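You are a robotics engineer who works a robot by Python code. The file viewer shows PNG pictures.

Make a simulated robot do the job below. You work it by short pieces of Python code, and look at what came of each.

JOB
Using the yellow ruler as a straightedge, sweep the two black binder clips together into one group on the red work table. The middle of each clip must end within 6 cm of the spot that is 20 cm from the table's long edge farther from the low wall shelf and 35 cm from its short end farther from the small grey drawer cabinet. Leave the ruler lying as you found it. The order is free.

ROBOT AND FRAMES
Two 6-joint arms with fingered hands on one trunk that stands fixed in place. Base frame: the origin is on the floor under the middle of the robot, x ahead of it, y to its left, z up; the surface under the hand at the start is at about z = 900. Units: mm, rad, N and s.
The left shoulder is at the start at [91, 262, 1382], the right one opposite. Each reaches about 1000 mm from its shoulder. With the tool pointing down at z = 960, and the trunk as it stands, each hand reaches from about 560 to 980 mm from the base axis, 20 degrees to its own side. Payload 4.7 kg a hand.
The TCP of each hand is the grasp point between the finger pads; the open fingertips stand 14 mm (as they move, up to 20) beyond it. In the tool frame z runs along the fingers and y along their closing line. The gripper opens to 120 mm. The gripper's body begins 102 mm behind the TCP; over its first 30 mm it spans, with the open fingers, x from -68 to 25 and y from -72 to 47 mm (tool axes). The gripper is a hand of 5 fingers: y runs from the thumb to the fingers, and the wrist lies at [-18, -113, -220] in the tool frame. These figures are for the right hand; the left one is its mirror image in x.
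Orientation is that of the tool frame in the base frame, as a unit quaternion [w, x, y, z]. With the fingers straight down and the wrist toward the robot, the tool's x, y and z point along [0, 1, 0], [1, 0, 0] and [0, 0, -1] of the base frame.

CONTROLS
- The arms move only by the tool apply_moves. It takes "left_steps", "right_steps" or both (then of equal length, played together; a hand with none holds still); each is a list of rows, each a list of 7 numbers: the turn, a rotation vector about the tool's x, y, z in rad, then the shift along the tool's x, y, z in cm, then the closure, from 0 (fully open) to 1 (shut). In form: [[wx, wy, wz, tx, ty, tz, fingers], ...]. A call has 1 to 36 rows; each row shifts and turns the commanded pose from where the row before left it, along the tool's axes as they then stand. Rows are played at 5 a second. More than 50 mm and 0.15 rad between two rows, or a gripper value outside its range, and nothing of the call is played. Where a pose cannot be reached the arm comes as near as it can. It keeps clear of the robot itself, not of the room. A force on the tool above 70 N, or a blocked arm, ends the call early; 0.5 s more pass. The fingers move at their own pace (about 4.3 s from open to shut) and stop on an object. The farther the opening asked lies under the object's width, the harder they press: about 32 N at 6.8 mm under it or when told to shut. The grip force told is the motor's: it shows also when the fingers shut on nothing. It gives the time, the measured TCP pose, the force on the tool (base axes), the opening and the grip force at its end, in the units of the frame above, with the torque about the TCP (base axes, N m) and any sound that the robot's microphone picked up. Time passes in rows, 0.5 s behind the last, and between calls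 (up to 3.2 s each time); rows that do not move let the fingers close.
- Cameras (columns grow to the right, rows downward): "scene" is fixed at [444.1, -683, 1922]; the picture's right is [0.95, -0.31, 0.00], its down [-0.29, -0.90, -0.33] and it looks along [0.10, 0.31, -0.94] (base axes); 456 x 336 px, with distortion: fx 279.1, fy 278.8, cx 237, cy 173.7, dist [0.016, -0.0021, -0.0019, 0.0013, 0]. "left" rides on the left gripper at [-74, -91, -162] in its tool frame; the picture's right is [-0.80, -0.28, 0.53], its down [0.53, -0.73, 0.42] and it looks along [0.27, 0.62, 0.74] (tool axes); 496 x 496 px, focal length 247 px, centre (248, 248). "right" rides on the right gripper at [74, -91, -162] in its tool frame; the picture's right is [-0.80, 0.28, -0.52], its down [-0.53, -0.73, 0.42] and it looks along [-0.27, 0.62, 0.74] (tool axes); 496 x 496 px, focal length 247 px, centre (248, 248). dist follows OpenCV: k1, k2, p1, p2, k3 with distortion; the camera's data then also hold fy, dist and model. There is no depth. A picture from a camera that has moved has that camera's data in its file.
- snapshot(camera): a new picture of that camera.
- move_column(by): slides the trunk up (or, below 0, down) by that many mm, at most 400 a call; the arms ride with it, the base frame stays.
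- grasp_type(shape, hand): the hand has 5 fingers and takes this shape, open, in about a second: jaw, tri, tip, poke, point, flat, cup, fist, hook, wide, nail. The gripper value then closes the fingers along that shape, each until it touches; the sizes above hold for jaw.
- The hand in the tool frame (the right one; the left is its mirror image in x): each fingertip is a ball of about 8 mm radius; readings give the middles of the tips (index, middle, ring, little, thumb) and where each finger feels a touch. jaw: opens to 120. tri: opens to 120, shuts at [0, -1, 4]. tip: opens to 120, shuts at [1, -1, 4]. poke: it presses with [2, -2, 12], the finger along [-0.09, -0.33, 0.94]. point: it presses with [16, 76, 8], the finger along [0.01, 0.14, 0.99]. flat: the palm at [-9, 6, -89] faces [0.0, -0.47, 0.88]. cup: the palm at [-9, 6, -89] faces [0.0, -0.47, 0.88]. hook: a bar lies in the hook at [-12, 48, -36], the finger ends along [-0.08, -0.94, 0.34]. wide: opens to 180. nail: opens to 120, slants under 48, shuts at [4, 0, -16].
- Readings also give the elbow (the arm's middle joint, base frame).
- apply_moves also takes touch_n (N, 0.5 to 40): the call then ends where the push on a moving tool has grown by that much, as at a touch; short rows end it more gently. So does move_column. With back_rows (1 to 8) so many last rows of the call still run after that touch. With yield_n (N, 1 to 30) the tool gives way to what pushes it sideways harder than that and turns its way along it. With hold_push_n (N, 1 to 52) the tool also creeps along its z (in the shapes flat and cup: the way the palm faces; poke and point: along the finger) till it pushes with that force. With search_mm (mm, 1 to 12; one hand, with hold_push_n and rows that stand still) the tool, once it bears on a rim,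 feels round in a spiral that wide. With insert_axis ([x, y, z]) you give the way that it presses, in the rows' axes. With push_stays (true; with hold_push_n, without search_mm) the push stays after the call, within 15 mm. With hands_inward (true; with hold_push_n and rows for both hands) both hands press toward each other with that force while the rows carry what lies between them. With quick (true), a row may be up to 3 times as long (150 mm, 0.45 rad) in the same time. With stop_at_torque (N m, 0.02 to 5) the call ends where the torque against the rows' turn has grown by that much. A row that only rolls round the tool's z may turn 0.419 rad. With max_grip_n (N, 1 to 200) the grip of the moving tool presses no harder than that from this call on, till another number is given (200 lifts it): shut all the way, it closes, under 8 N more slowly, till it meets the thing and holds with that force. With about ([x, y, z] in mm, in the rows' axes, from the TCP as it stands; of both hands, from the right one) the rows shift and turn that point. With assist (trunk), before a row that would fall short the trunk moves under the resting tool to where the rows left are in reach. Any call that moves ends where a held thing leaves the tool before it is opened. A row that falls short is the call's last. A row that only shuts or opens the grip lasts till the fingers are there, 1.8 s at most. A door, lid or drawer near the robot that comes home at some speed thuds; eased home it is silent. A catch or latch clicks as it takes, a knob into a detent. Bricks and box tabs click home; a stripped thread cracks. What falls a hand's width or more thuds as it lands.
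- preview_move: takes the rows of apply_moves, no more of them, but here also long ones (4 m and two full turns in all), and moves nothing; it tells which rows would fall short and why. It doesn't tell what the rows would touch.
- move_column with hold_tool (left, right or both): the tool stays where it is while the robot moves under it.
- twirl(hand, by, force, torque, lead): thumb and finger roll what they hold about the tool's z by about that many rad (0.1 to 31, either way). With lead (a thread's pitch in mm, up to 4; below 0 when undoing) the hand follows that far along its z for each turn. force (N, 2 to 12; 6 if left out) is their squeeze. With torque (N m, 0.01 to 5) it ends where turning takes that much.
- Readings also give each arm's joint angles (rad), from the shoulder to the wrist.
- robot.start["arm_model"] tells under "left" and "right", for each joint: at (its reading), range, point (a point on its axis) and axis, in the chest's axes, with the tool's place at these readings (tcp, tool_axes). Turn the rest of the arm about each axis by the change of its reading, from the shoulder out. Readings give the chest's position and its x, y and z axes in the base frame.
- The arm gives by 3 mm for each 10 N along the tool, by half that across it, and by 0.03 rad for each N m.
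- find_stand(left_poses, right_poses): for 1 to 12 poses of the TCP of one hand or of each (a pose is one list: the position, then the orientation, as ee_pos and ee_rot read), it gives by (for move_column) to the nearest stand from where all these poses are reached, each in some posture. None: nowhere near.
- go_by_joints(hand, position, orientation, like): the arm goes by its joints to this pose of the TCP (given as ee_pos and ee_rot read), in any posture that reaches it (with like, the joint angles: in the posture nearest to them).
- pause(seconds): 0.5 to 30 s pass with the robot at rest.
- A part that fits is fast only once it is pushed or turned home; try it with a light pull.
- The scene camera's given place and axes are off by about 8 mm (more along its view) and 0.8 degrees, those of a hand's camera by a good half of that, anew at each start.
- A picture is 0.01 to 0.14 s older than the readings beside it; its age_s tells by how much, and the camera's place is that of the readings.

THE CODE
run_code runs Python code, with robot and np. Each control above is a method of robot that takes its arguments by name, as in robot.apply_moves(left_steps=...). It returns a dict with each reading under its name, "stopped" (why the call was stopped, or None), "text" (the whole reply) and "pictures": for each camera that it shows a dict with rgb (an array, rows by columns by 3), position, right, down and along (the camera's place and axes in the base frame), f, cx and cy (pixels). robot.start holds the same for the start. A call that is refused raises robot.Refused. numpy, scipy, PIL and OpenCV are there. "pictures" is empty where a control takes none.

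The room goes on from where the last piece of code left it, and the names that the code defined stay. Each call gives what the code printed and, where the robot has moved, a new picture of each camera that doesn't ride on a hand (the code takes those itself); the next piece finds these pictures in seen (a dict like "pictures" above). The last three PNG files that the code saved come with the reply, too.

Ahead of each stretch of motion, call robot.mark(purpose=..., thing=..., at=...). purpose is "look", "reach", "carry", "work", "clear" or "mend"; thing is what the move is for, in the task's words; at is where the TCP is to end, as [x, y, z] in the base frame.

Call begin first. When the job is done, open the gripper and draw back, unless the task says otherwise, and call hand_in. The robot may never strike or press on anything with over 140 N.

Request:
begin()

```text
The code runs in /workdir/runs/start0.
time_s: 0.0
left_ee_pos: [700.5, -107.5, 1259.2]
left_ee_rot: [0.0, 0.706, 0.708, -0.001]
left_force: [0.5, 0.4, 0.7]
left_moment: [0.02, 0.02, 0.0]
left_grip_width: 119.8
left_gripper_force: 0.1
left_shape: jaw
left_fingertips: [[-7.6, 68.2, 3.7], [12.9, 68.6, 5.6], [33.5, 69.4, 0.3], [51.3, 67.0, -22.3], [0.2, -69.3, 2.2]]
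left_joint angles: [1.23, -0.353, 0.0, 1.447, -0.347, -1.997, 0.386]
left_elbow: [419.8, 38.0, 1224.5]
right_ee_pos: [412.7, -516.8, 1047.8]
right_ee_rot: [-0.002, 0.706, 0.708, 0.0]
right_force: [-0.3, 0.0, -0.5]
right_moment: [0.02, 0.03, -0.01]
right_grip_width: 119.5
right_gripper_force: 0.1
right_shape: jaw
right_fingertips: [[6.9, 68.3, 3.7], [-13.4, 68.2, 3.9], [-32.7, 68.9, -0.5], [-51.0, 66.7, -22.6], [-0.2, -69.0, 2.6]]
right_joint angles: [-0.532, 1.74, 0.0, 2.33, 0.661, -0.665, 1.159]
right_elbow: [58.8, -686.9, 1432.2]
trunk travel left (down, up): [-844.0, 96.0]
chest position: [4.3, -4.4, 1367.8]
chest axes: [[1.0, 0.0002, -0.0034], [-0.0002, 1.0, 0.0031], [0.0034, -0.0031, 1.0]]
at 0 s; pictures: scene
```

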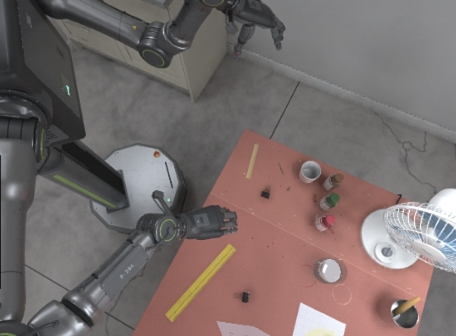

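```python
import numpy as np, cv2
from PIL import Image
print(robot.start.keys())
for k,v in robot.start.items():
    if k not in ('pictures','text'): print(k, v)
P={}
for c in ['scene','left','right']:
    r=robot.snapshot(camera=c)
    p=r['pictures'][c]; P[c]=p
    print(c,{k:v for k,v in p.items() if k!='rgb'})
    im=Image.fromarray(p['rgb']); s=3 if c=='scene' else 2
    im.resize((im.width*s,im.height*s),Image.LANCZOS).save(f'{c}0.png')
```

```text
dict_keys(['stopped', 'text', 'time_s', 'left_ee_pos', 'left_ee_rot', 'left_force', 'left_moment', 'left_grip_width', 'left_gripper_force', 'left_shape', 'left_fingertips', 'left_joint angles', 'left_elbow', 'right_ee_pos', 'right_ee_rot', 'right_force', 'right_moment', 'right_grip_width', 'right_gripper_force', 'right_shape', 'right_fingertips', 'right_joint angles', 'right_elbow', 'trunk travel left (down, up)', 'chest position', 'chest axes', 'pictures', 'arm_model'])
stopped None
time_s 0.0
left_ee_pos [700.5, -107.5, 1259.2]
left_ee_rot [0.0, 0.706, 0.708, -0.001]
left_force [0.5, 0.4, 0.7]
left_moment [0.02, 0.02, 0.0]
left_grip_width 119.8
left_gripper_force 0.1
left_shape jaw
left_fingertips [[-7.6, 68.2, 3.7], [12.9, 68.6, 5.6], [33.5, 69.4, 0.3], [51.3, 67.0, -22.3], [0.2, -69.3, 2.2]]
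left_joint angles [1.23, -0.353, 0.0, 1.447, -0.347, -1.997, 0.386]
left_elbow [419.8, 38.0, 1224.5]
right_ee_pos [412.7, -516.8, 1047.8]
right_ee_rot [-0.002, 0.706, 0.708, 0.0]
right_force [-0.3, 0.0, -0.5]
right_moment [0.02, 0.03, -0.01]
right_grip_width 119.5
right_gripper_force 0.1
right_shape jaw
right_fingertips [[6.9, 68.3, 3.7], [-13.4, 68.2, 3.9], [-32.7, 68.9, -0.5], [-51.0, 66.7, -22.6], [-0.2, -69.0, 2.6]]
right_joint angles [-0.532, 1.74, 0.0, 2.33, 0.661, -0.665, 1.159]
right_elbow [58.8, -686.9, 1432.2]
trunk travel left (down, up) [-844.0, 96.0]
chest position [4.3, -4.4, 1367.8]
chest axes [[1.0, 0.0002, -0.0034], [-0.0002, 1.0, 0.0031], [0.0034, -0.0031, 1.0]]
arm_model {'left': {'at': [1.22958, -0.35221, 0.0, 1.44688, -0.3475, -1.99735, 0.38572], 'range': [[-1.15192, 2.96706], [-0.40143, 2.56563], [0.0, 0.0], [0.03491, 2.51327], [-2.86234, 2.86234], [-2.00713, 2.00713], [-3.00197, 3.00197]], 'point': [[65.4, 195.6, -0.1], [86.4, 266.8, 14.0], [182.5, 202.4, -41.0], [417.5, 43.2, -140.1], [484.3, -6.9, -69.6], [577.8, -81.3, 117.1], [611.1, -81.6, 73.3]], 'axis': [[0.001, -0.9563, -0.2925], [0.3315, -0.2757, 0.9023], [0.0, 0.0, 0.0], [-0.5719, -0.8194, -0.0402], [-0.4218, 0.3357, -0.8423], [-0.2981, -0.9286, -0.2209], [-0.6051, 0.0049, 0.7961]], 'slides': [False, False, False, False, False, False, False], 'tcp': [692.2, -100.6, -102.6], 'tool_axes': [[-0.0015, 1.0, -0.0073], [1.0, 0.0015, 0.0041], [0.0041, -0.0073, -1.0]]}, 'right': {'at': [-0.53215, 1.73992, 0.0, 2.32967, 0.66078, -0.66462, 1.1582], 'range': [[-1.15192, 2.96706], [-0.40143, 2.56563], [0.0, 0.0], [0.03491, 2.51327], [-2.86234, 2.86234], [-2.00713, 2.00713], [-3.00197, 3.00197]], 'point': [[65.4, -187.0, 1.1], [54.0, -261.6, 4.3], [45.5, -387.1, 28.4], [53.5, -684.9, 69.2], [141.3, -652.4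, 12.9], [290.4, -527.3, -93.3], [323.7, -527.4, -137.1]], 'axis': [[-0.001, -0.9544, 0.2985], [-0.8633, 0.1515, 0.4814], [0.0, 0.0, 0.0], [0.5002, 0.1305, 0.856], [0.6724, 0.5643, -0.479], [0.7298, -0.3973, 0.5564], [0.6056, -0.0021, -0.7958]], 'slides': [False, False, False, False, False, False, False], 'tcp': [404.8, -510.1, -313.1], 'tool_axes': [[-0.002, 1.0, -0.0042], [1.0, 0.002, 0.0047], [0.0047, -0.0041, -1.0]]}}
scene {'position': array([ 444.1, -683. , 1922. ]), 'right': array([ 0.9516, -0.3074,  0.    ]), 'down': array([-0.2905, -0.8991, -0.3276]), 'along': array([ 0.1007,  0.3117, -0.9448]), 'f': 279.1, 'cx': 237.0, 'cy': 173.7, 'fy': 278.8, 'dist': array([ 0.016 , -0.0021, -0.0019,  0.0013,  0.    ]), 'model': 'radial', 'age_s': 0.061}
left {'position': array([ 610.4, -183. , 1421.6]), 'right': array([-0.2813, -0.8039, -0.524 ]), 'down': array([-0.7337,  0.5321, -0.4225]), 'along': array([ 0.6184,  0.2657, -0.7395]), 'f': 247.0, 'cx': 248.0, 'cy': 248.0, 'age_s': 0.049}
right {'position': array([ 320.4, -443.6, 1209.4]), 'right': array([ 0.2822, -0.8041,  0.5233]), 'down': array([-0.733 , -0.5327, -0.4232]), 'along': array([ 0.619 , -0.2642, -0.7397]), 'f': 247.0, 'cx': 248.0, 'cy': 248.0, 'age_s': 0.036}
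at 0 s; pictures: scene0.png, left0.png, right0.png
```

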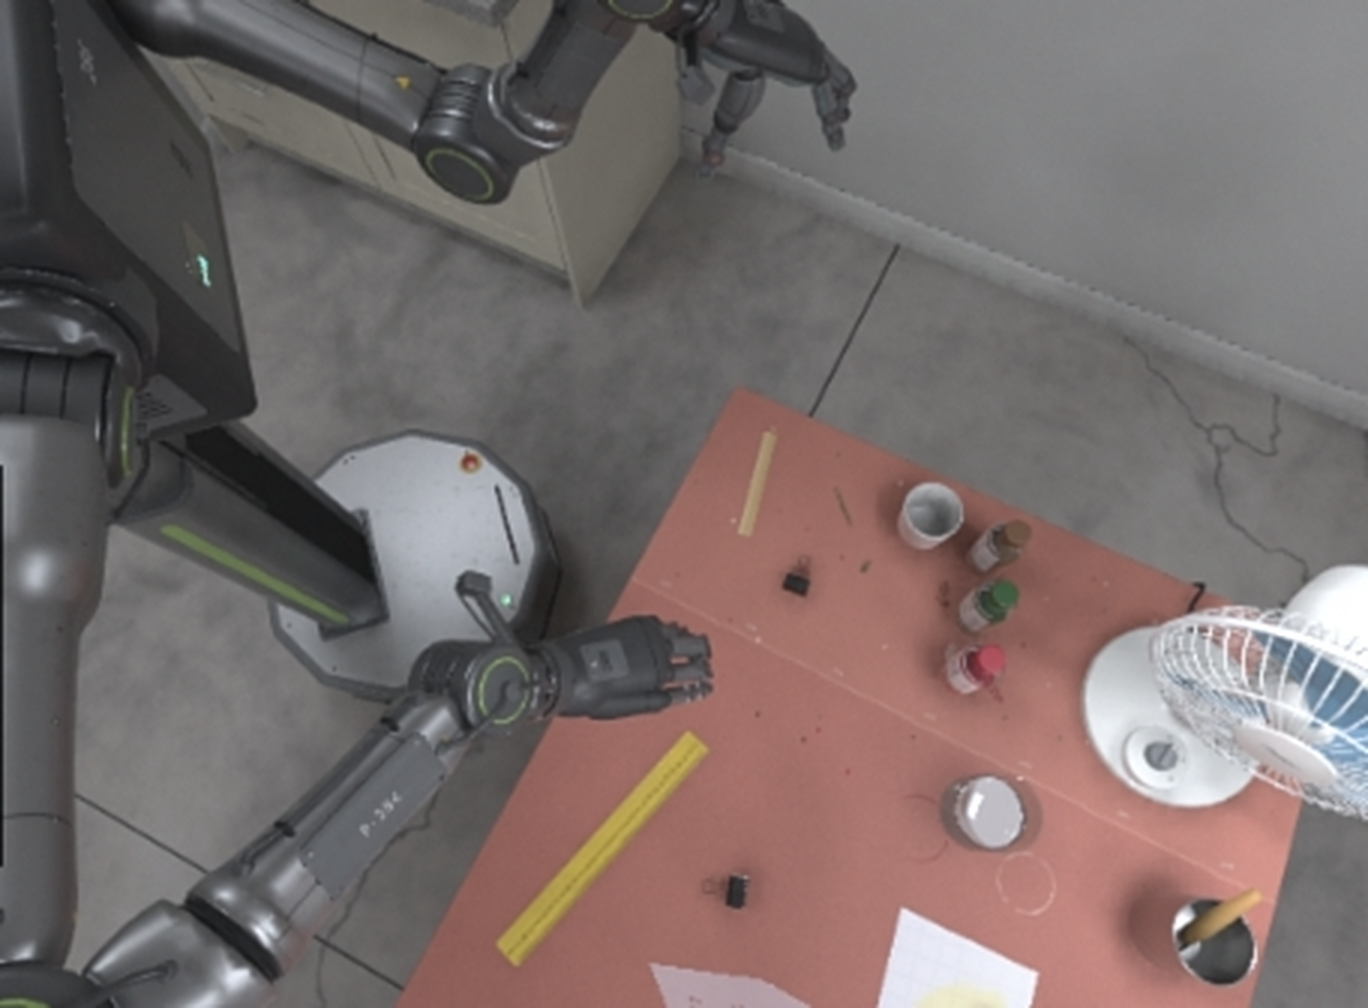

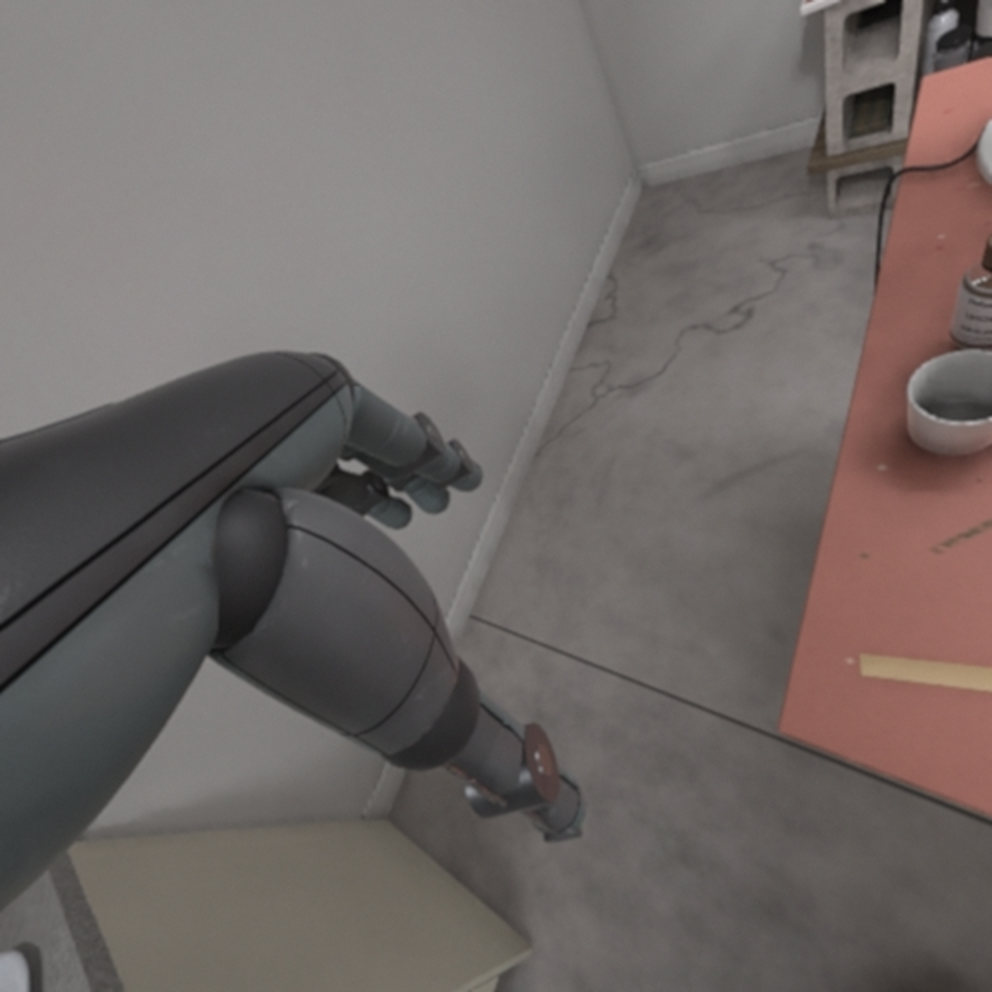

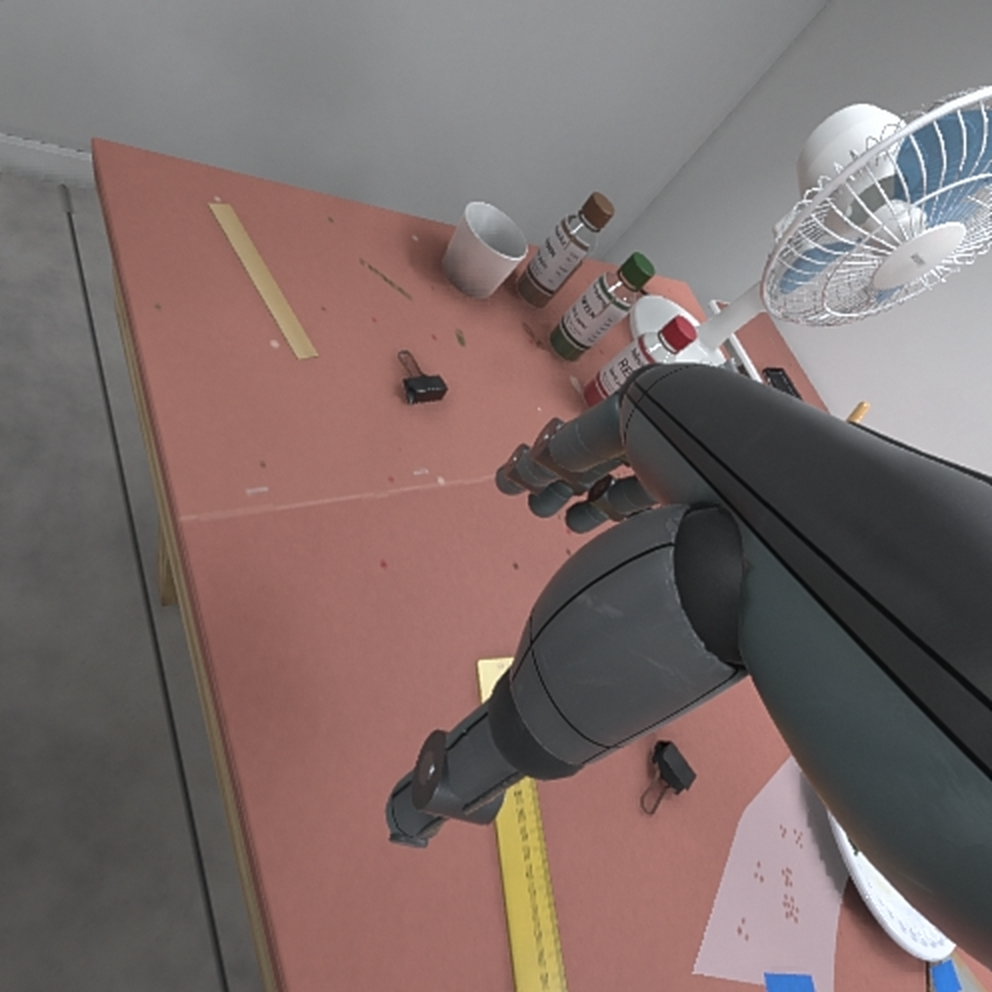

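```python
def ray(p,u,v):
    fx=p['f']; fy=p.get('fy',fx)
    if 'dist' in p:
        K=np.array([[fx,0,p['cx']],[0,fy,p['cy']],[0,0,1]])
        x,y=cv2.undistortPoints(np.array([[[u,v]]],float),K,np.array(p['dist']))[0,0]
    else:
        x=(u-p['cx'])/fx; y=(v-p['cy'])/fy
    d=x*np.array(p['right'])+y*np.array(p['down'])+np.array(p['along'])
    return np.array(p['position'],float), d/np.linalg.norm(d)
def onz(p,u,v,z=900):
    o,d=ray(p,u,v); return o+d*(z-o[2])/d[2]
def proj(p,X):
    X=np.atleast_2d(np.array(X,float))-np.array(p['position'])
    x=X@p['right'];y=X@p['down'];z=X@p['along']
    x=x/z;y=y/z
    if 'dist' in p:
        k1,k2,p1,p2,k3=p['dist']; r2=x*x+y*y
        f=1+k1*r2+k2*r2*r2+k3*r2**3
        x,y=x*f+2*p1*x*y+p2*(r2+2*x*x), y*f+p1*(r2+2*y*y)+2*p2*x*y
    uv=np.stack([x*p['f']+p['cx'],y*p.get('fy',p['f'])+p['cy']],1)
    uv[z<=0]=-1e4
    return uv
def tri(*obs):
    A=np.zeros((3,3));b=np.zeros(3);R=[]
    for p,u,v in obs:
        o,d=ray(p,u,v);M=np.eye(3)-np.outer(d,d);A+=M;b+=M@o;R.append((o,M))
    X=np.linalg.solve(A,b)
    return X,[round(np.linalg.norm(M@(X-o)),1) for o,M in R]
def up(u,v,s): return ((u+.5)/s-.5,(v+.5)/s-.5)
def ortho(p,x0,x1,y0,y1,z=900,res=1.0):
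    # picture: right = +x, up=+y
    xs=np.arange(x0,x1,res);ys=np.arange(y1,y0,-res)
    XX,YY=np.meshgrid(xs,ys)
    uv=proj(p,np.stack([XX.ravel(),YY.ravel(),np.full(XX.size,z)],1)).astype(np.float32)
    return cv2.remap(p['rgb'],uv[:,0].reshape(XX.shape),uv[:,1].reshape(XX.shape),cv2.INTER_CUBIC)
def grid(im,x0,x1,y0,y1,res=1.0,step=100):
    im=im.copy()
    for x in range(int(np.ceil(x0/step))*step,x1,step):
        c=int((x-x0)/res); cv2.line(im,(c,0),(c,im.shape[0]),(0,255,255),1); cv2.putText(im,str(x),(c+2,12),0,0.4,(0,255,0),1)
    for y in range(int(np.ceil(y0/step))*step,y1,step):
        c=int((y1-y)/res); cv2.line(im,(0,c),(im.shape[1],c),(0,255,255),1); cv2.putText(im,str(y),(2,c-2),0,0.4,(0,255,0),1)
    return im
def crop(p,u0,v0,u1,v1,s,name):
    im=Image.fromarray(p['rgb'][v0:v1,u0:u1]); im.resize((im.width*s,im.height*s),Image.BICUBIC).save(name)
np.set_printoptions(precision=3,suppress=True)
S,L,Rr=P['scene'],P['left'],P['right']
print('corner',tri((S,*up(737,388,3)),(L,*up(780,732,2)),(Rr,*up(92,138,2))))
print('tape a',tri((S,*up(769,433,3)),(L,*up(861,664,2)),(Rr,*up(219,204,2))))
print('tape b',tri((S,*up(745,535,3)),(Rr,*up(308,357,2))))
print('clip1',tri((S,*up(796,584,3)),(Rr,*up(425,390,2))))
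print('clip2',tri((S,*up(737,891,3)),(Rr,*up(675,766,2))))
print('ruler corner',tri((S,*up(690,732,3)),(Rr,*up(478,659,2))))
b=(100,1300,-1200,-100)
Image.fromarray(grid(ortho(S,*b),*b)).save('o1.png')
Image.fromarray(grid(ortho(Rr,*b),*b)).save('o2.png')
crop(S,150,225,270,336,9,'c.png')
```

```text
corner (array([ 652.276, -161.939,  894.142]), [np.float64(8.1), np.float64(5.1), np.float64(3.8)])
tape a (array([ 672.008, -245.319,  898.475]), [np.float64(7.3), np.float64(5.4), np.float64(2.4)])
tape b (array([ 587.836, -373.993,  903.185]), [np.float64(2.4), np.float64(2.4)])
clip1 (array([ 627.175, -457.943,  907.264]), [np.float64(0.6), np.float64(0.6)])
clip2 (array([ 444.679, -770.357,  907.271]), [np.float64(0.2), np.float64(0.2)])
ruler corner (array([ 447.978, -587.989,  894.312]), [np.float64(1.5), np.float64(1.5)])
at 0 s; pictures: o1.png, o2.png, c.png
```

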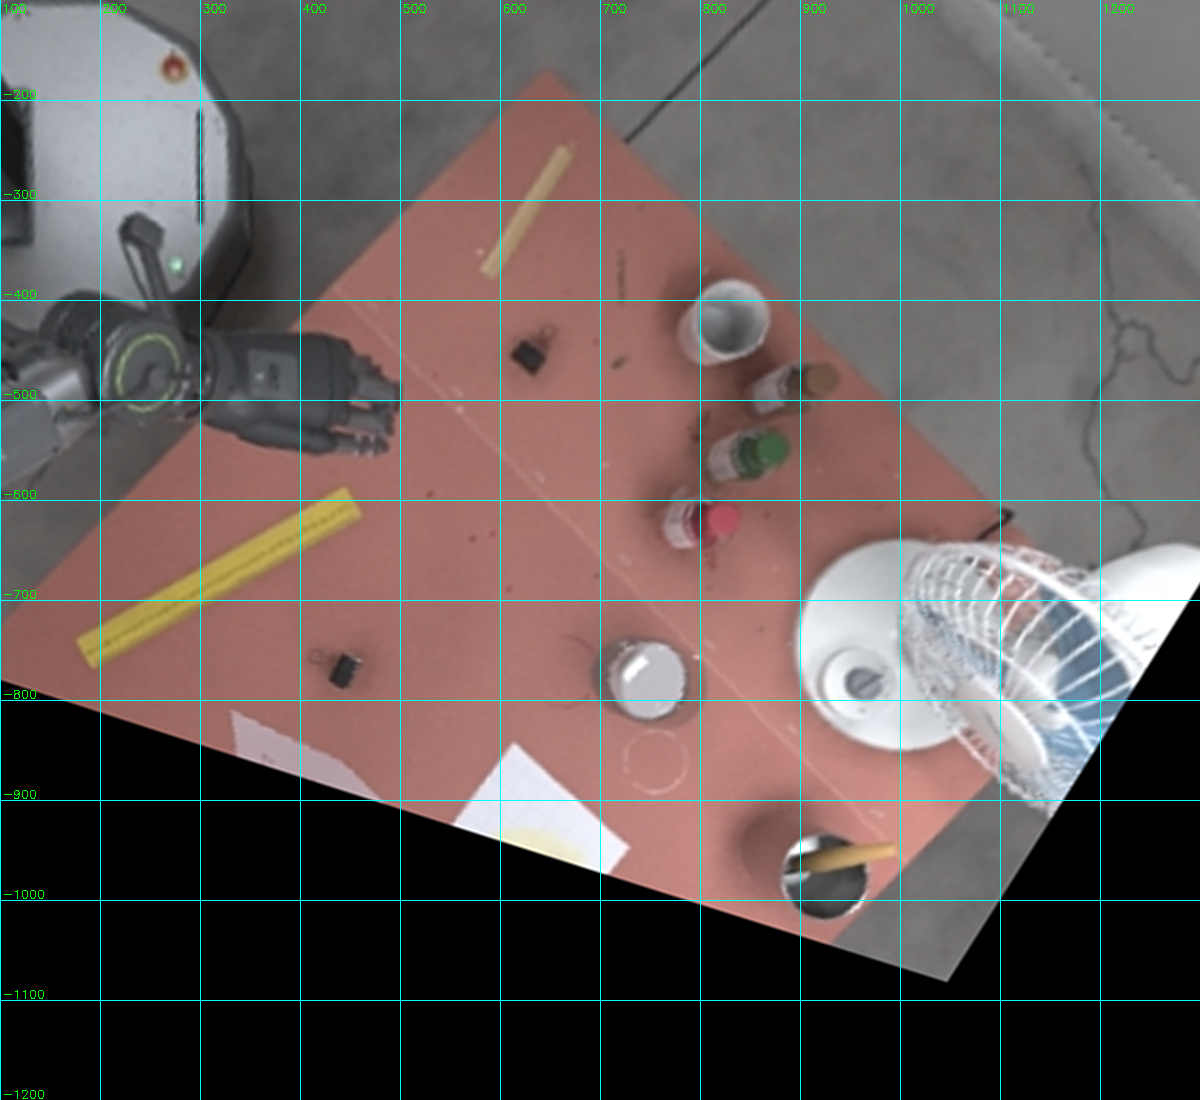

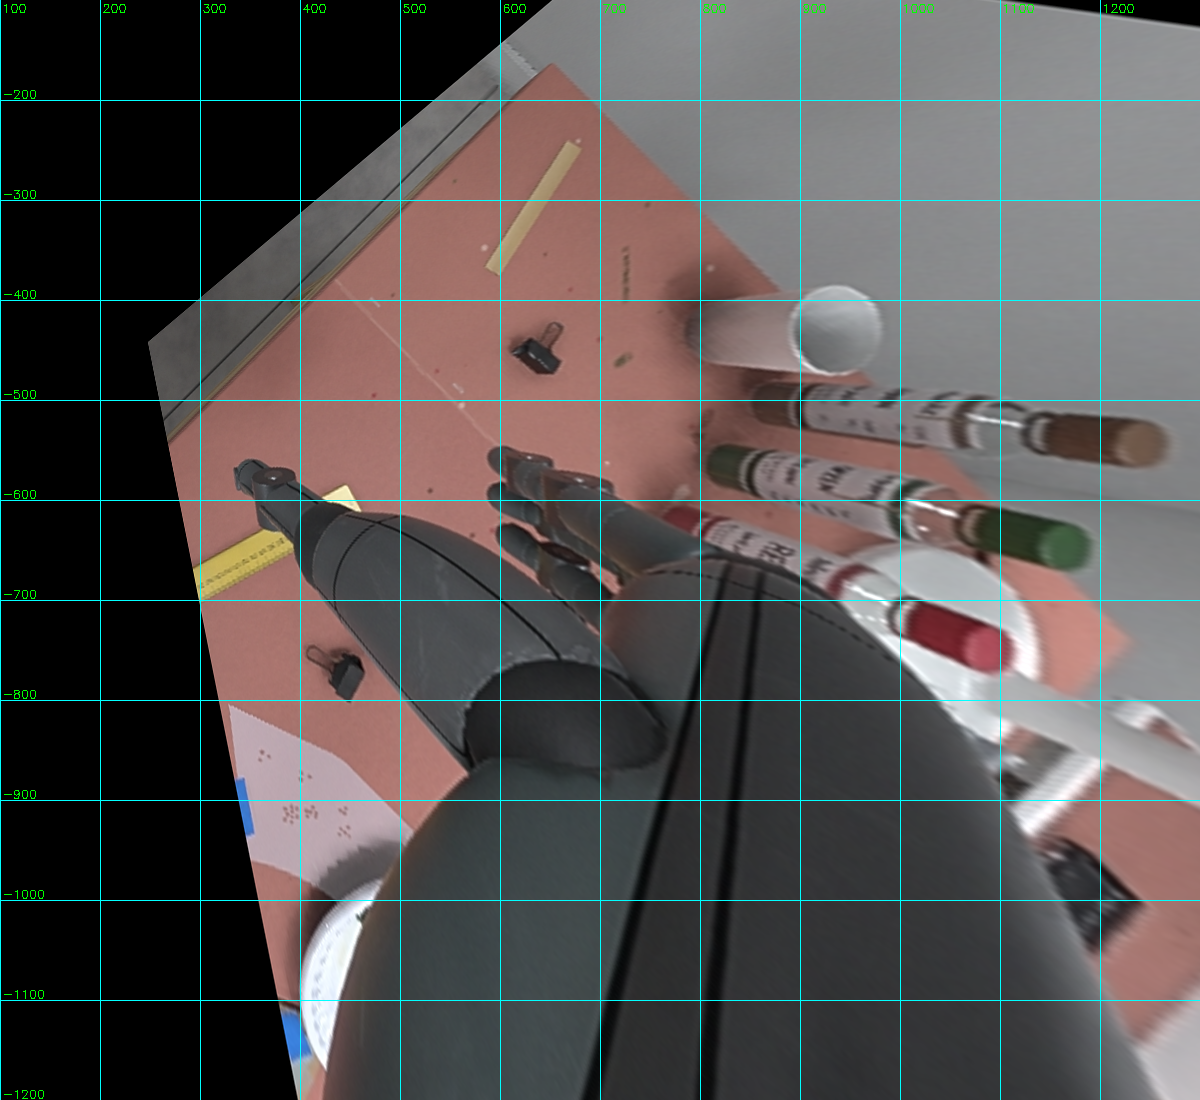

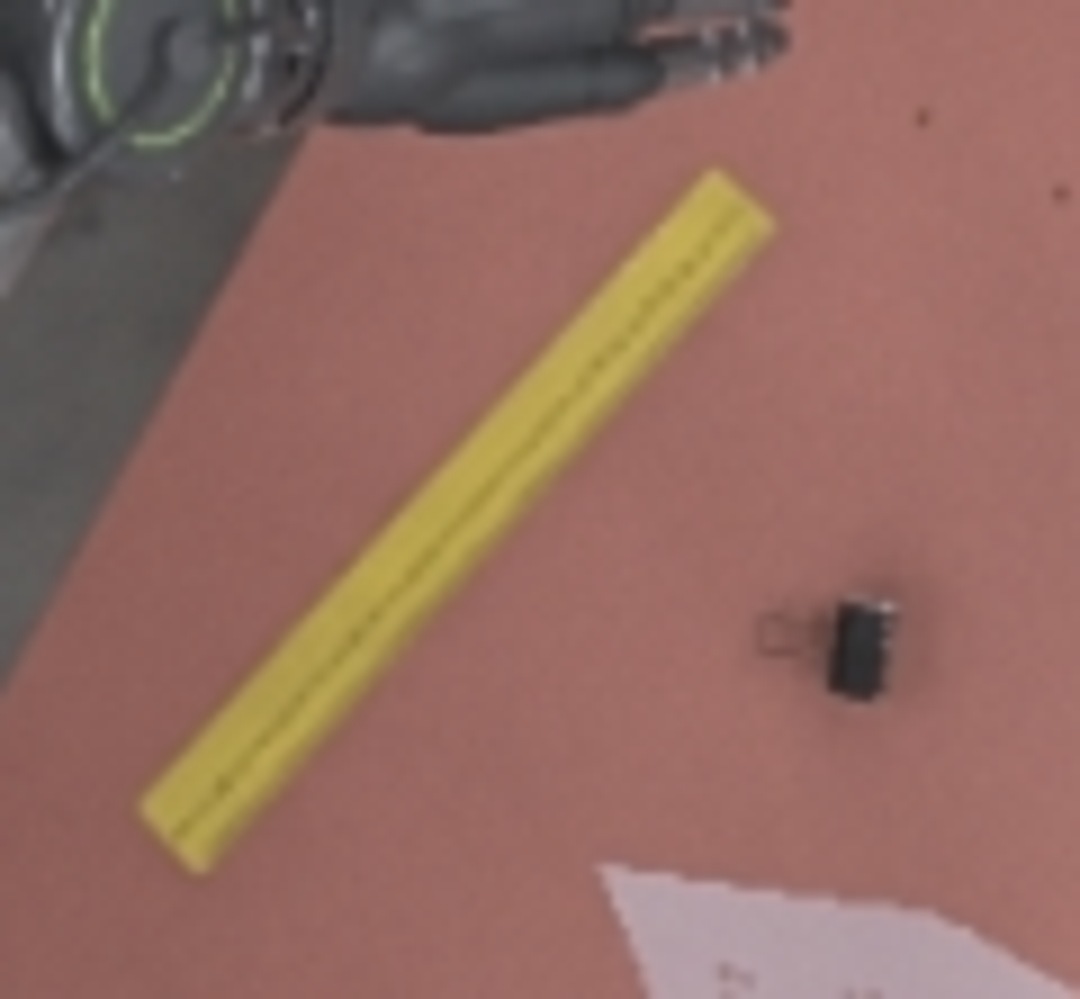

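```python
def avg(cam,n=6):
    ps=[robot.snapshot(camera=cam)['pictures'][cam] for _ in range(n)]
    p=dict(ps[-1]); p['rgb']=np.clip(np.mean([q['rgb'].astype(float) for q in ps],0)+.5,0,255).astype(np.uint8); return p
S=avg('scene');L=avg('left');Rr=avg('right')
S0=S
crop(S,30,0,250,120,6,'a.png')
crop(L,376,0,496,130,8,'b.png')
crop(Rr,200,310,380,496,6,'c.png')
```

```text
at 0 s; pictures: a.png, b.png, c.png
```

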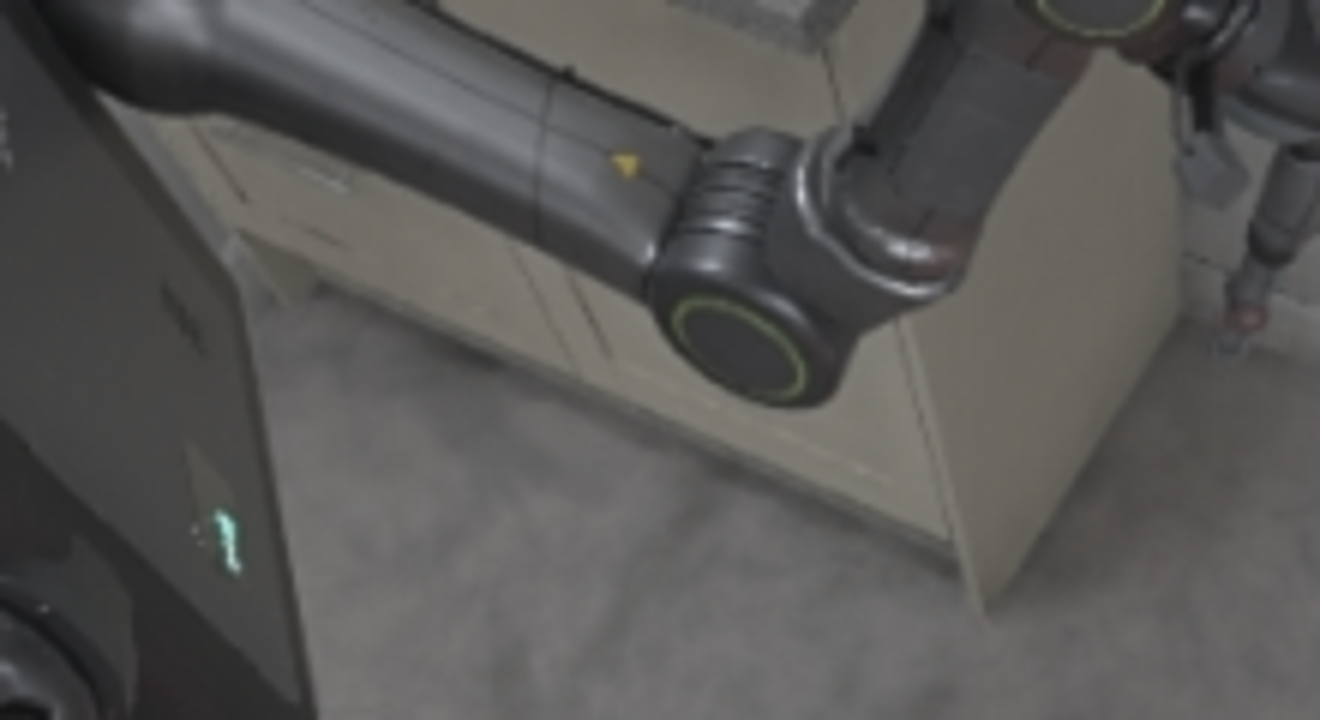

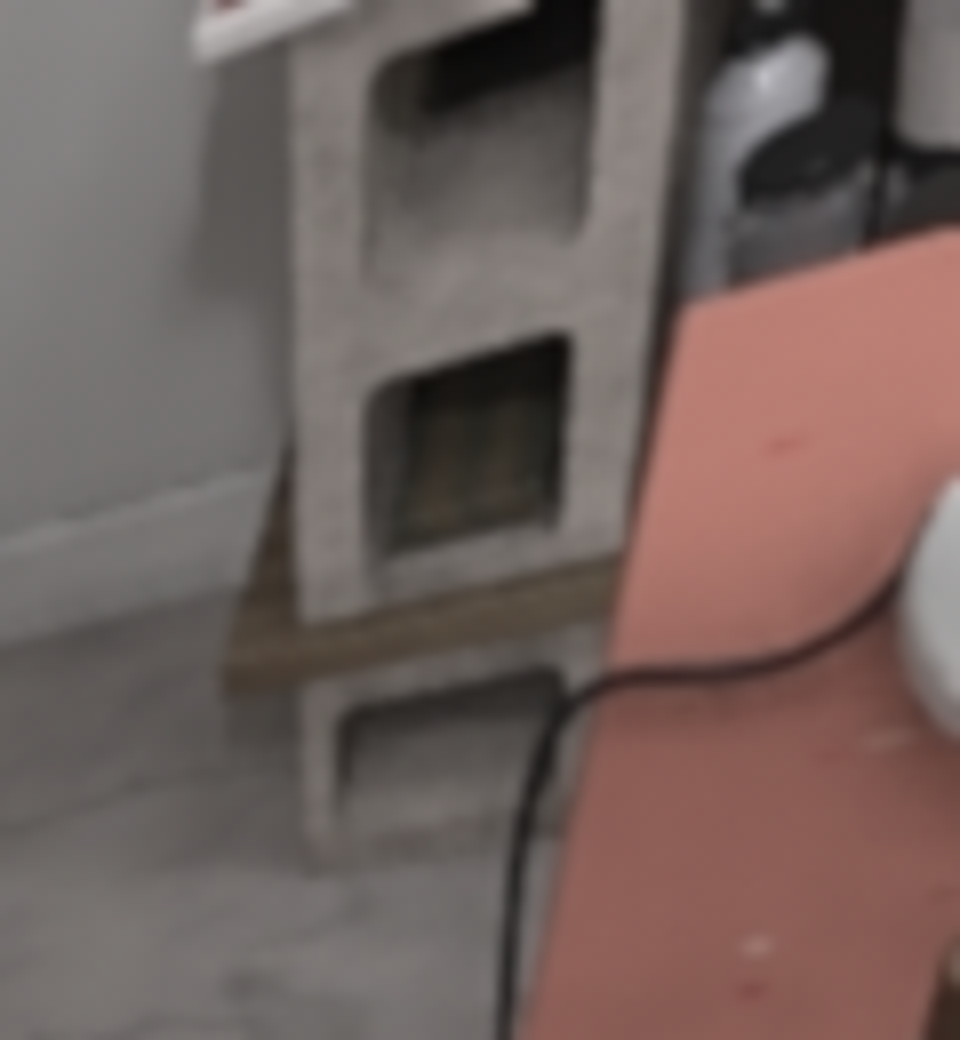

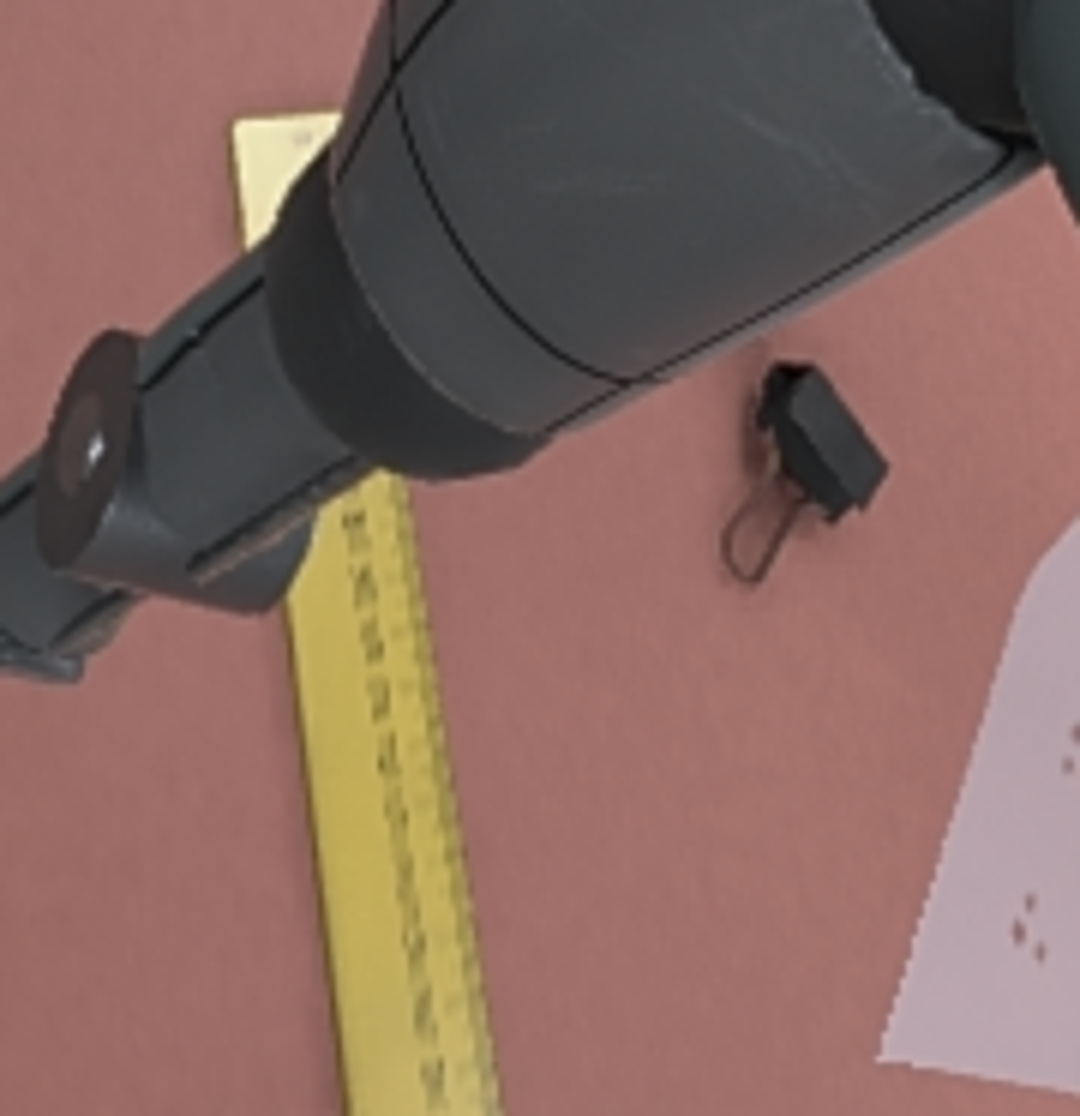

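```python
from scipy.spatial.transform import Rotation as Rot
from scipy.optimize import least_squares
def Rdown(th):
    th=np.radians(th); return np.array([[-np.sin(th),np.cos(th),0],[np.cos(th),np.sin(th),0],[0,0,-1]]).T
def q2R(q): return Rot.from_quat([q[1],q[2],q[3],q[0]]).as_matrix()
def R2q(R): q=Rot.from_matrix(R).as_quat(); return [float(q[3]),float(q[0]),float(q[1]),float(q[2])]
AM=robot.start['arm_model']['right']
CP=np.array(robot.start['chest position']);CA=np.array(robot.start['chest axes']).T
def fk(q,dz=0):
    T=np.eye(4);pts=[]
    for i in range(7):
        a=np.array(AM['axis'][i]);p=np.array(AM['point'][i])
        pts.append(CP+CA@(T[:3,:3]@p+T[:3,3])+[0,0,dz])
        M=np.eye(4);M[:3,:3]=Rot.from_rotvec(a*(q[i]-AM['at'][i])).as_matrix();M[:3,3]=p-M[:3,:3]@p
        T=T@M
    return CP+CA@(T[:3,:3]@AM['tcp']+T[:3,3])+[0,0,dz], CA@T[:3,:3]@np.array(AM['tool_axes']).T,pts
idx=[0,1,3,4,5,6]
def ik(p,R,q0,dz=0):
    lo=np.array(AM['range'])[idx,0];hi=np.array(AM['range'])[idx,1]
    def f(x):
        q=np.zeros(7);q[idx]=x;pp,RR,_=fk(q,dz)
        return np.r_[pp-p,300*Rot.from_matrix(RR@R.T).as_rotvec()]
    s=least_squares(f,np.clip(np.array(q0)[idx],lo+1e-4,hi-1e-4),bounds=(lo,hi));q=np.zeros(7);q[idx]=s.x
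    return q,np.linalg.norm(s.fun)
def ruler_fit(p,z=903,b=(100,800,-950,-380)):
    o=ortho(p,*b,z=z,res=0.5).astype(float)
    m=((o[...,1]-o[...,2])>45).astype(np.uint8)
    n,lab,st,ce=cv2.connectedComponentsWithStats(m);k=1+np.argmax(st[1:,4])
    ys,xs=np.nonzero(lab==k);X=np.stack([b[0]+xs*.5,b[3]-ys*.5],1)
    c=X.mean(0);w,V=np.linalg.eigh(np.cov(X.T));d=V[:,1]*np.sign(V[0,1])
    return c,np.degrees(np.arctan2(d[1],d[0])),np.sqrt(12*w[::-1])
print(ruler_fit(S))
q=AM['at']
for p,th in [((319,-677,960),-60.5),((319,-677,905),-60.5),((342,-777,905),-114.7),((443,-558,905),-114.7),((598,-354,950),-120),((598,-354,905),-120),((598,-354,905),-130),((505,-465,905),-130)]:
    q,e=ik(np.array(p,float),Rdown(th),q); print(p,th,q,round(e,1),'elbow',fk(q)[2][3].round(),'wrist',fk(q)[2][5].round())
crop(Rr,185,165,240,215,18,'a.png')
```

```text
(array([ 318.856, -676.782]), np.float64(29.58379384663908), array([307.444,  32.676]))
(319, -677, 960) -60.5 [-0.65   1.47   0.     2.163  0.457 -1.158  1.84 ] 0.0 elbow [ -19. -686. 1344.] wrist [ 248. -587. 1180.]
(319, -677, 905) -60.5 [-0.547  1.206  0.     2.077  0.363 -1.213  1.614] 0.0 elbow [ -51. -659. 1240.] wrist [ 248. -587. 1125.]
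(342, -777, 905) -114.7 [-0.164  1.109  0.     1.666  0.524 -1.751  2.019] 0.0 elbow [  50. -650. 1177.] wrist [ 373. -667. 1125.]
(443, -558, 905) -114.7 [ 0.045  0.651  0.     1.867  0.089 -2.007  1.938] 66.0 elbow [ 121. -525. 1030.] wrist [ 439. -482. 1095.]
(598, -354, 950) -120 [ 0.443  0.012  0.     1.563 -0.764 -2.007  1.791] 109.1 elbow [ 284. -256.  994.] wrist [ 593. -214. 1096.]
(598, -354, 905) -120 [ 0.481  0.062  0.     1.405 -0.613 -2.007  1.903] 83.0 elbow [ 301. -274. 1004.] wrist [ 620. -233. 1067.]
(598, -354, 905) -130 [ 0.92   0.165  0.     0.538 -0.269 -2.007  2.281] 99.1 elbow [ 444. -278. 1139.] wrist [ 762. -259. 1064.]
(505, -465, 905) -130 [ 0.241  0.297  0.     1.639 -0.348 -2.007  2.033] 116.4 elbow [ 208. -386.  980.] wrist [ 529. -366. 1045.]
at 0 s; pictures: a.png
```

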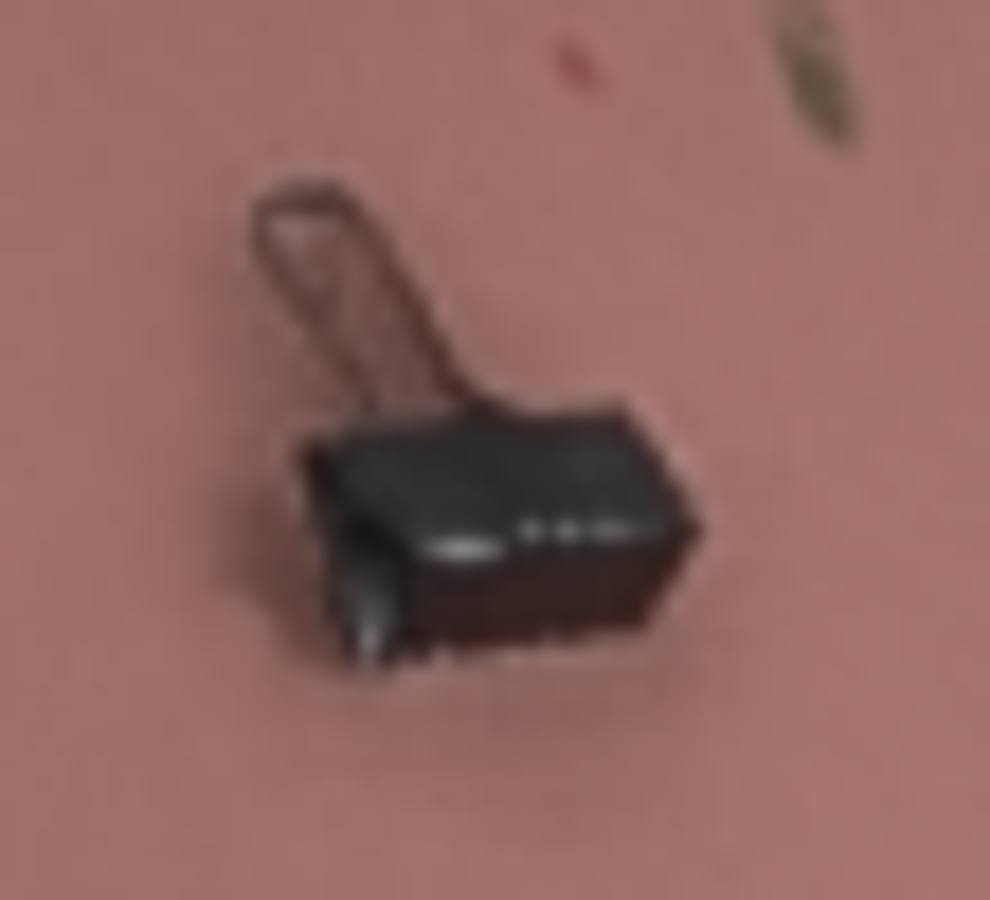

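```python
lo=np.array(AM['range'])[:,0];hi=np.array(AM['range'])[:,1]
def chain(W,dz,q=None):
    q=AM['at'] if q is None else q
    for p,th in W:
        q,e=ik(np.array(p,float),Rdown(th),q,dz); print(' ',p,th,q,round(e,1),'margin',np.minimum(q-lo,hi-q)[idx].min().round(2),'elbow',fk(q,dz)[2][3].round())
A=[((319,-677,960),-60.5),((319,-677,900),-60.5),((342,-777,900),-114.7),((443,-558,900),-114.7),((598,-354,950),-120),((598,-354,900),-120),((598,-354,900),-130),((505,-465,900),-130)]
B=[((319,-677,960),-60.5),((319,-677,900),-60.5),((400,-750,950),0),((506,-853,900),65),((607,-633,900),65),((342,-777,900),65),((443,-558,900),65),((598,-354,950),50),((598,-354,900),50),((505,-465,900),50)]
for dz in [-100,-200,-300]:
    print('A',dz);chain(A,dz)
for dz in [0,90]:
    print('B',dz);chain(B,dz)
```

```text
A -100
  (319, -677, 960) -60.5 [-0.784  1.92   0.     2.263  0.565 -1.116  2.234] 42.8 margin 0.25 elbow [  92. -675. 1393.]
  (319, -677, 900) -60.5 [-0.938  1.921  0.     2.201  0.405 -0.939  2.346] 1.8 margin 0.21 elbow [  88. -676. 1390.]
  (342, -777, 900) -114.7 [-0.22   1.367  0.     1.795  0.796 -1.773  2.147] 0.0 margin 0.23 elbow [  52. -686. 1180.]
  (443, -558, 900) -114.7 [-0.014  1.097  0.     2.092  0.744 -2.007  2.289] 94.1 margin 0.0 elbow [  98. -647. 1073.]
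  (598, -354, 950) -120 [ 0.423 -0.152  0.     1.866 -1.184 -2.007  1.458] 151.1 margin 0.0 elbow [ 266. -188.  893.]
  (598, -354, 900) -120 [ 0.415 -0.071  0.     1.734 -0.981 -2.007  1.629] 132.8 margin 0.0 elbow [ 269. -222.  889.]
  (598, -354, 900) -130 [ 0.405 -0.078  0.     1.706 -0.966 -2.007  1.805] 159.1 margin 0.0 elbow [ 265. -220.  887.]
  (505, -465, 900) -130 [ 0.182  0.045  0.     1.973 -0.961 -2.007  1.677] 170.8 margin 0.0 elbow [ 180. -282.  854.]
A -200
  (319, -677, 960) -60.5 [-0.418  1.92   0.     2.315  0.904 -1.438  2.012] 94.6 margin 0.2 elbow [  99. -672. 1302.]
  (319, -677, 900) -60.5 [-0.652  1.92   0.     2.296  0.692 -1.246  2.15 ] 66.2 margin 0.22 elbow [  95. -674. 1296.]
  (342, -777, 900) -114.7 [-0.466  1.85   0.     1.852  1.215 -1.472  2.327] 0.0 margin 0.54 elbow [  85. -681. 1275.]
  (443, -558, 900) -114.7 [ 0.041  1.429  0.     2.211  1.146 -2.007  2.524] 90.1 margin 0.0 elbow [ 111. -689. 1109.]
  (598, -354, 950) -120 [ 0.359  1.122  0.     2.169  1.205 -2.007  2.657] 246.9 margin 0.0 elbow [ 210. -642. 1013.]
  (598, -354, 900) -120 [ 0.464 -0.213  0.     1.961 -1.353 -2.007  1.296] 165.8 margin 0.0 elbow [ 275. -160.  804.]
  (598, -354, 900) -130 [ 0.439 -0.255  0.     1.974 -1.405 -2.007  1.422] 190.6 margin 0.0 elbow [ 263. -144.  803.]
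  (505, -465, 900) -130 [ 0.289 -0.164  0.     2.217 -1.469 -2.007  1.216] 199.9 margin 0.0 elbow [ 216. -190.  772.]
A -300
  (319, -677, 960) -60.5 [ 0.008  1.921  0.     2.22   1.237 -1.727  1.736] 121.9 margin 0.28 elbow [ 102. -668. 1215.]
  (319, -677, 900) -60.5 [-0.248  1.92   0.     2.296  1.047 -1.559  1.908] 108.8 margin 0.22 elbow [ 101. -670. 1207.]
  (342, -777, 900) -114.7 [-0.279  1.923  0.     1.774  1.341 -1.674  2.195] 32.4 margin 0.33 elbow [ 101. -670. 1207.]
  (443, -558, 900) -114.7 [-0.517  2.566  0.     2.104  1.8   -1.082  2.607] 39.2 margin 0.0 elbow [ 222. -514. 1380.]
  (598, -354, 950) -120 [-0.288  2.566  0.     2.133  2.083 -0.901  2.536] 229.1 margin 0.0 elbow [ 172. -505. 1408.]
  (598, -354, 900) -120 [-0.378  2.566  0.     2.162  2.012 -0.805  2.596] 234.0 margin 0.0 elbow [ 193. -508. 1398.]
  (598, -354, 900) -130 [-0.389  2.566  0.     2.126  2.157 -0.851  2.649] 239.6 margin 0.0 elbow [ 195. -509. 1397.]
  (505, -465, 900) -130 [-0.448  2.566  0.     2.095  2.053 -1.028  2.696] 130.5 margin 0.0 elbow [ 208. -511. 1389.]
B 0
  (319, -677, 960) -60.5 [-0.65   1.47   0.     2.163  0.457 -1.158  1.84 ] 0.0 margin 0.35 elbow [ -19. -686. 1344.]
  (319, -677, 900) -60.5 [-0.54   1.187  0.     2.068  0.354 -1.214  1.598] 0.0 margin 0.45 elbow [ -53. -656. 1232.]
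  (400, -750, 950) 0 [-0.479  1.433  0.     1.557  1.692 -0.484 -0.327] 0.0 margin 0.67 elbow [   5. -688. 1317.]
  (506, -853, 900) 65 [ 0.616  1.085  0.     0.169  1.432 -1.545 -2.178] 63.8 margin 0.13 elbow [ 283. -622. 1244.]
  (607, -633, 900) 65 [ 0.561  0.878  0.     0.692  1.409 -1.54  -1.652] 0.0 margin 0.47 elbow [ 299. -573. 1168.]
  (342, -777, 900) 65 [-0.051  1.206  0.     0.878  1.941 -1.5   -1.926] 0.0 margin 0.51 elbow [  88. -666. 1215.]
  (443, -558, 900) 65 [-0.046  1.041  0.     1.569  1.65  -1.285 -1.253] 0.0 margin 0.72 elbow [  87. -636. 1151.]
  (598, -354, 950) 50 [ 0.327  0.603  0.     1.757  1.039 -1.498 -0.576] 0.0 margin 0.51 elbow [ 238. -499. 1048.]
  (598, -354, 900) 50 [ 0.289  0.547  0.     1.675  0.993 -1.434 -0.676] 0.0 margin 0.57 elbow [ 225. -481. 1030.]
  (505, -465, 900) 50 [ 0.048  0.851  0.     1.748  1.298 -1.249 -0.76 ] 0.0 margin 0.76 elbow [ 121. -587. 1088.]
B 90
  (319, -677, 960) -60.5 [-0.508  1.082  0.     2.01   0.3   -1.202  1.516] 0.0 margin 0.5 elbow [ -60. -636. 1282.]
  (319, -677, 900) -60.5 [-0.455  0.91   0.     1.878  0.201 -1.137  1.393] 0.0 margin 0.64 elbow [ -65. -597. 1219.]
  (400, -750, 950) 0 [-0.327  1.173  0.     1.403  1.534 -0.591 -0.457] 0.0 margin 0.82 elbow [   5. -659. 1298.]
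  (506, -853, 900) 65 [ 0.537  1.002  0.     0.17   1.467 -1.4   -2.232] 88.4 margin 0.13 elbow [ 276. -607. 1291.]
  (607, -633, 900) 65 [ 0.724  0.783  0.     0.17   1.326 -1.394 -2.018] 8.0 margin 0.14 elbow [ 359. -532. 1272.]
  (342, -777, 900) 65 [ 0.408  1.024  0.     0.035  1.567 -1.598 -2.432] 7.2 margin 0.0 elbow [ 235. -620. 1275.]
  (443, -558, 900) 65 [ 0.623  0.786  0.     0.035  1.416 -1.578 -2.2  ] 102.3 margin 0.0 elbow [ 329. -541. 1246.]
  (598, -354, 950) 50 [ 0.934  0.5    0.     0.035  1.201 -1.317 -1.611] 144.7 margin 0.0 elbow [ 443. -411. 1279.]
  (598, -354, 900) 50 [ 0.871  0.468  0.     0.035  1.241 -1.219 -1.674] 124.5 margin 0.0 elbow [ 430. -406. 1251.]
  (505, -465, 900) 50 [ 0.713  0.656  0.     0.035  1.41  -1.397 -1.893] 136.7 margin 0.0 elbow [ 370. -491. 1238.]
at 0 s; pictures: none, as the robot has not moved
```

```python
last=robot.start
def cur(): return np.array(last['right_ee_pos'],float), q2R(last['right_ee_rot'])
def rows_from(poses,cl,start=None):
    p,R=cur() if start is None else start
    rows=[]
    cl=np.broadcast_to(cl,len(poses))
    for (pn,Rn),c in zip(poses,cl):
        rows.append([*map(float,Rot.from_matrix(R.T@Rn).as_rotvec()),*map(float,R.T@(pn-p)/10),float(c)]);p,R=pn,Rn
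    return rows
def ease(t): return t*t*(3-2*t)
def line(p1,R1,n,start=None):
    p,R=cur() if start is None else start
    w=Rot.from_matrix(R.T@R1).as_rotvec();p1=np.array(p1,float)
    return [(p+(p1-p)*s,R@Rot.from_rotvec(w*s).as_matrix()) for s in ease(np.arange(1,n+1)/n)]
def show(r):
    print('\n'.join(l for l in r['text'].split('\n') if not l.startswith(('left_','chest','trunk'))))
def go(rows,**k):
    global last
    last=robot.apply_moves(right_steps=rows,**k);show(last);return last
def save(p,name,s=2):
    im=Image.fromarray(p['rgb']);im.resize((im.width*s,im.height*s),Image.LANCZOS).save(name)
RC=np.array([318.9,-676.0]);TH0=29.6-90
Rg=Rdown(TH0)
tgt=np.r_[RC,950]-Rg@np.array([4,0,0])
rows=rows_from(line(tgt,Rg,15),np.minimum(0.63,np.arange(1,16)*0.05))
print(robot.preview_move(right_steps=rows)['text'])
robot.mark(purpose='reach',thing='yellow ruler',at=[float(tgt[0]),float(tgt[1]),905])
last=robot.grasp_type(shape='nail',hand='right');show(last)
rows=rows_from(line(tgt,Rg,15),np.minimum(0.63,np.arange(1,16)*0.05))
go(rows);print(tgt)
R1=avg('right');save(R1,'a.png')
```

```text
every row is in reach
right fingertips at the last pose, as now bent (base frame): [[352.0, -733.0, 949.0], [335.0, -743.0, 947.0], [318.0, -754.0, 952.0], [301.0, -761.0, 974.0], [278.0, -617.0, 949.0]]
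time_s: 0.9
right_ee_pos: [412.9, -516.8, 1047.7]
right_ee_rot: [-0.003, 0.706, 0.708, 0.0]
right_force: [-0.3, 0.1, 0.2]
right_moment: [-0.02, 0.0, 0.06]
right_grip_width: 116.0
right_gripper_force: 0.0
right_shape: nail
right_fingertips: [[0.9, 63.7, 4.9], [-10.9, -4.7, -49.8], [-29.7, -8.2, -64.4], [-43.2, -11.1, -66.0], [-0.4, -69.1, 1.7]]
right_joint angles: [-0.525, 1.733, 0.0, 2.328, 0.672, -0.67, 1.145]
right_elbow: [57.6, -692.6, 1430.6]
time_s: 5.3
right_ee_pos: [310.7, -676.7, 952.4]
right_ee_rot: [0.0, 0.967, 0.255, 0.0]
right_force: [-0.4, 0.2, 0.4]
right_moment: [-0.03, 0.01, 0.0]
right_grip_width: 43.5
right_gripper_force: 0.0
right_shape: nail
right_fingertips: [[2.1, 30.0, -16.1], [-10.7, -3.8, -55.1], [-29.0, -8.1, -66.1], [-42.8, -10.2, -73.3], [2.0, -31.2, -16.5]]
right_joint angles: [-0.682, 1.468, 0.0, 2.18, 0.424, -1.154, 1.868]
right_elbow: [-23.2, -685.2, 1345.7]
right joints allow a turn about the tool's z of: [0.873, -0.873]
[ 315.422 -677.976  950.   ]
at 5 s; pictures: scene, a.png
```

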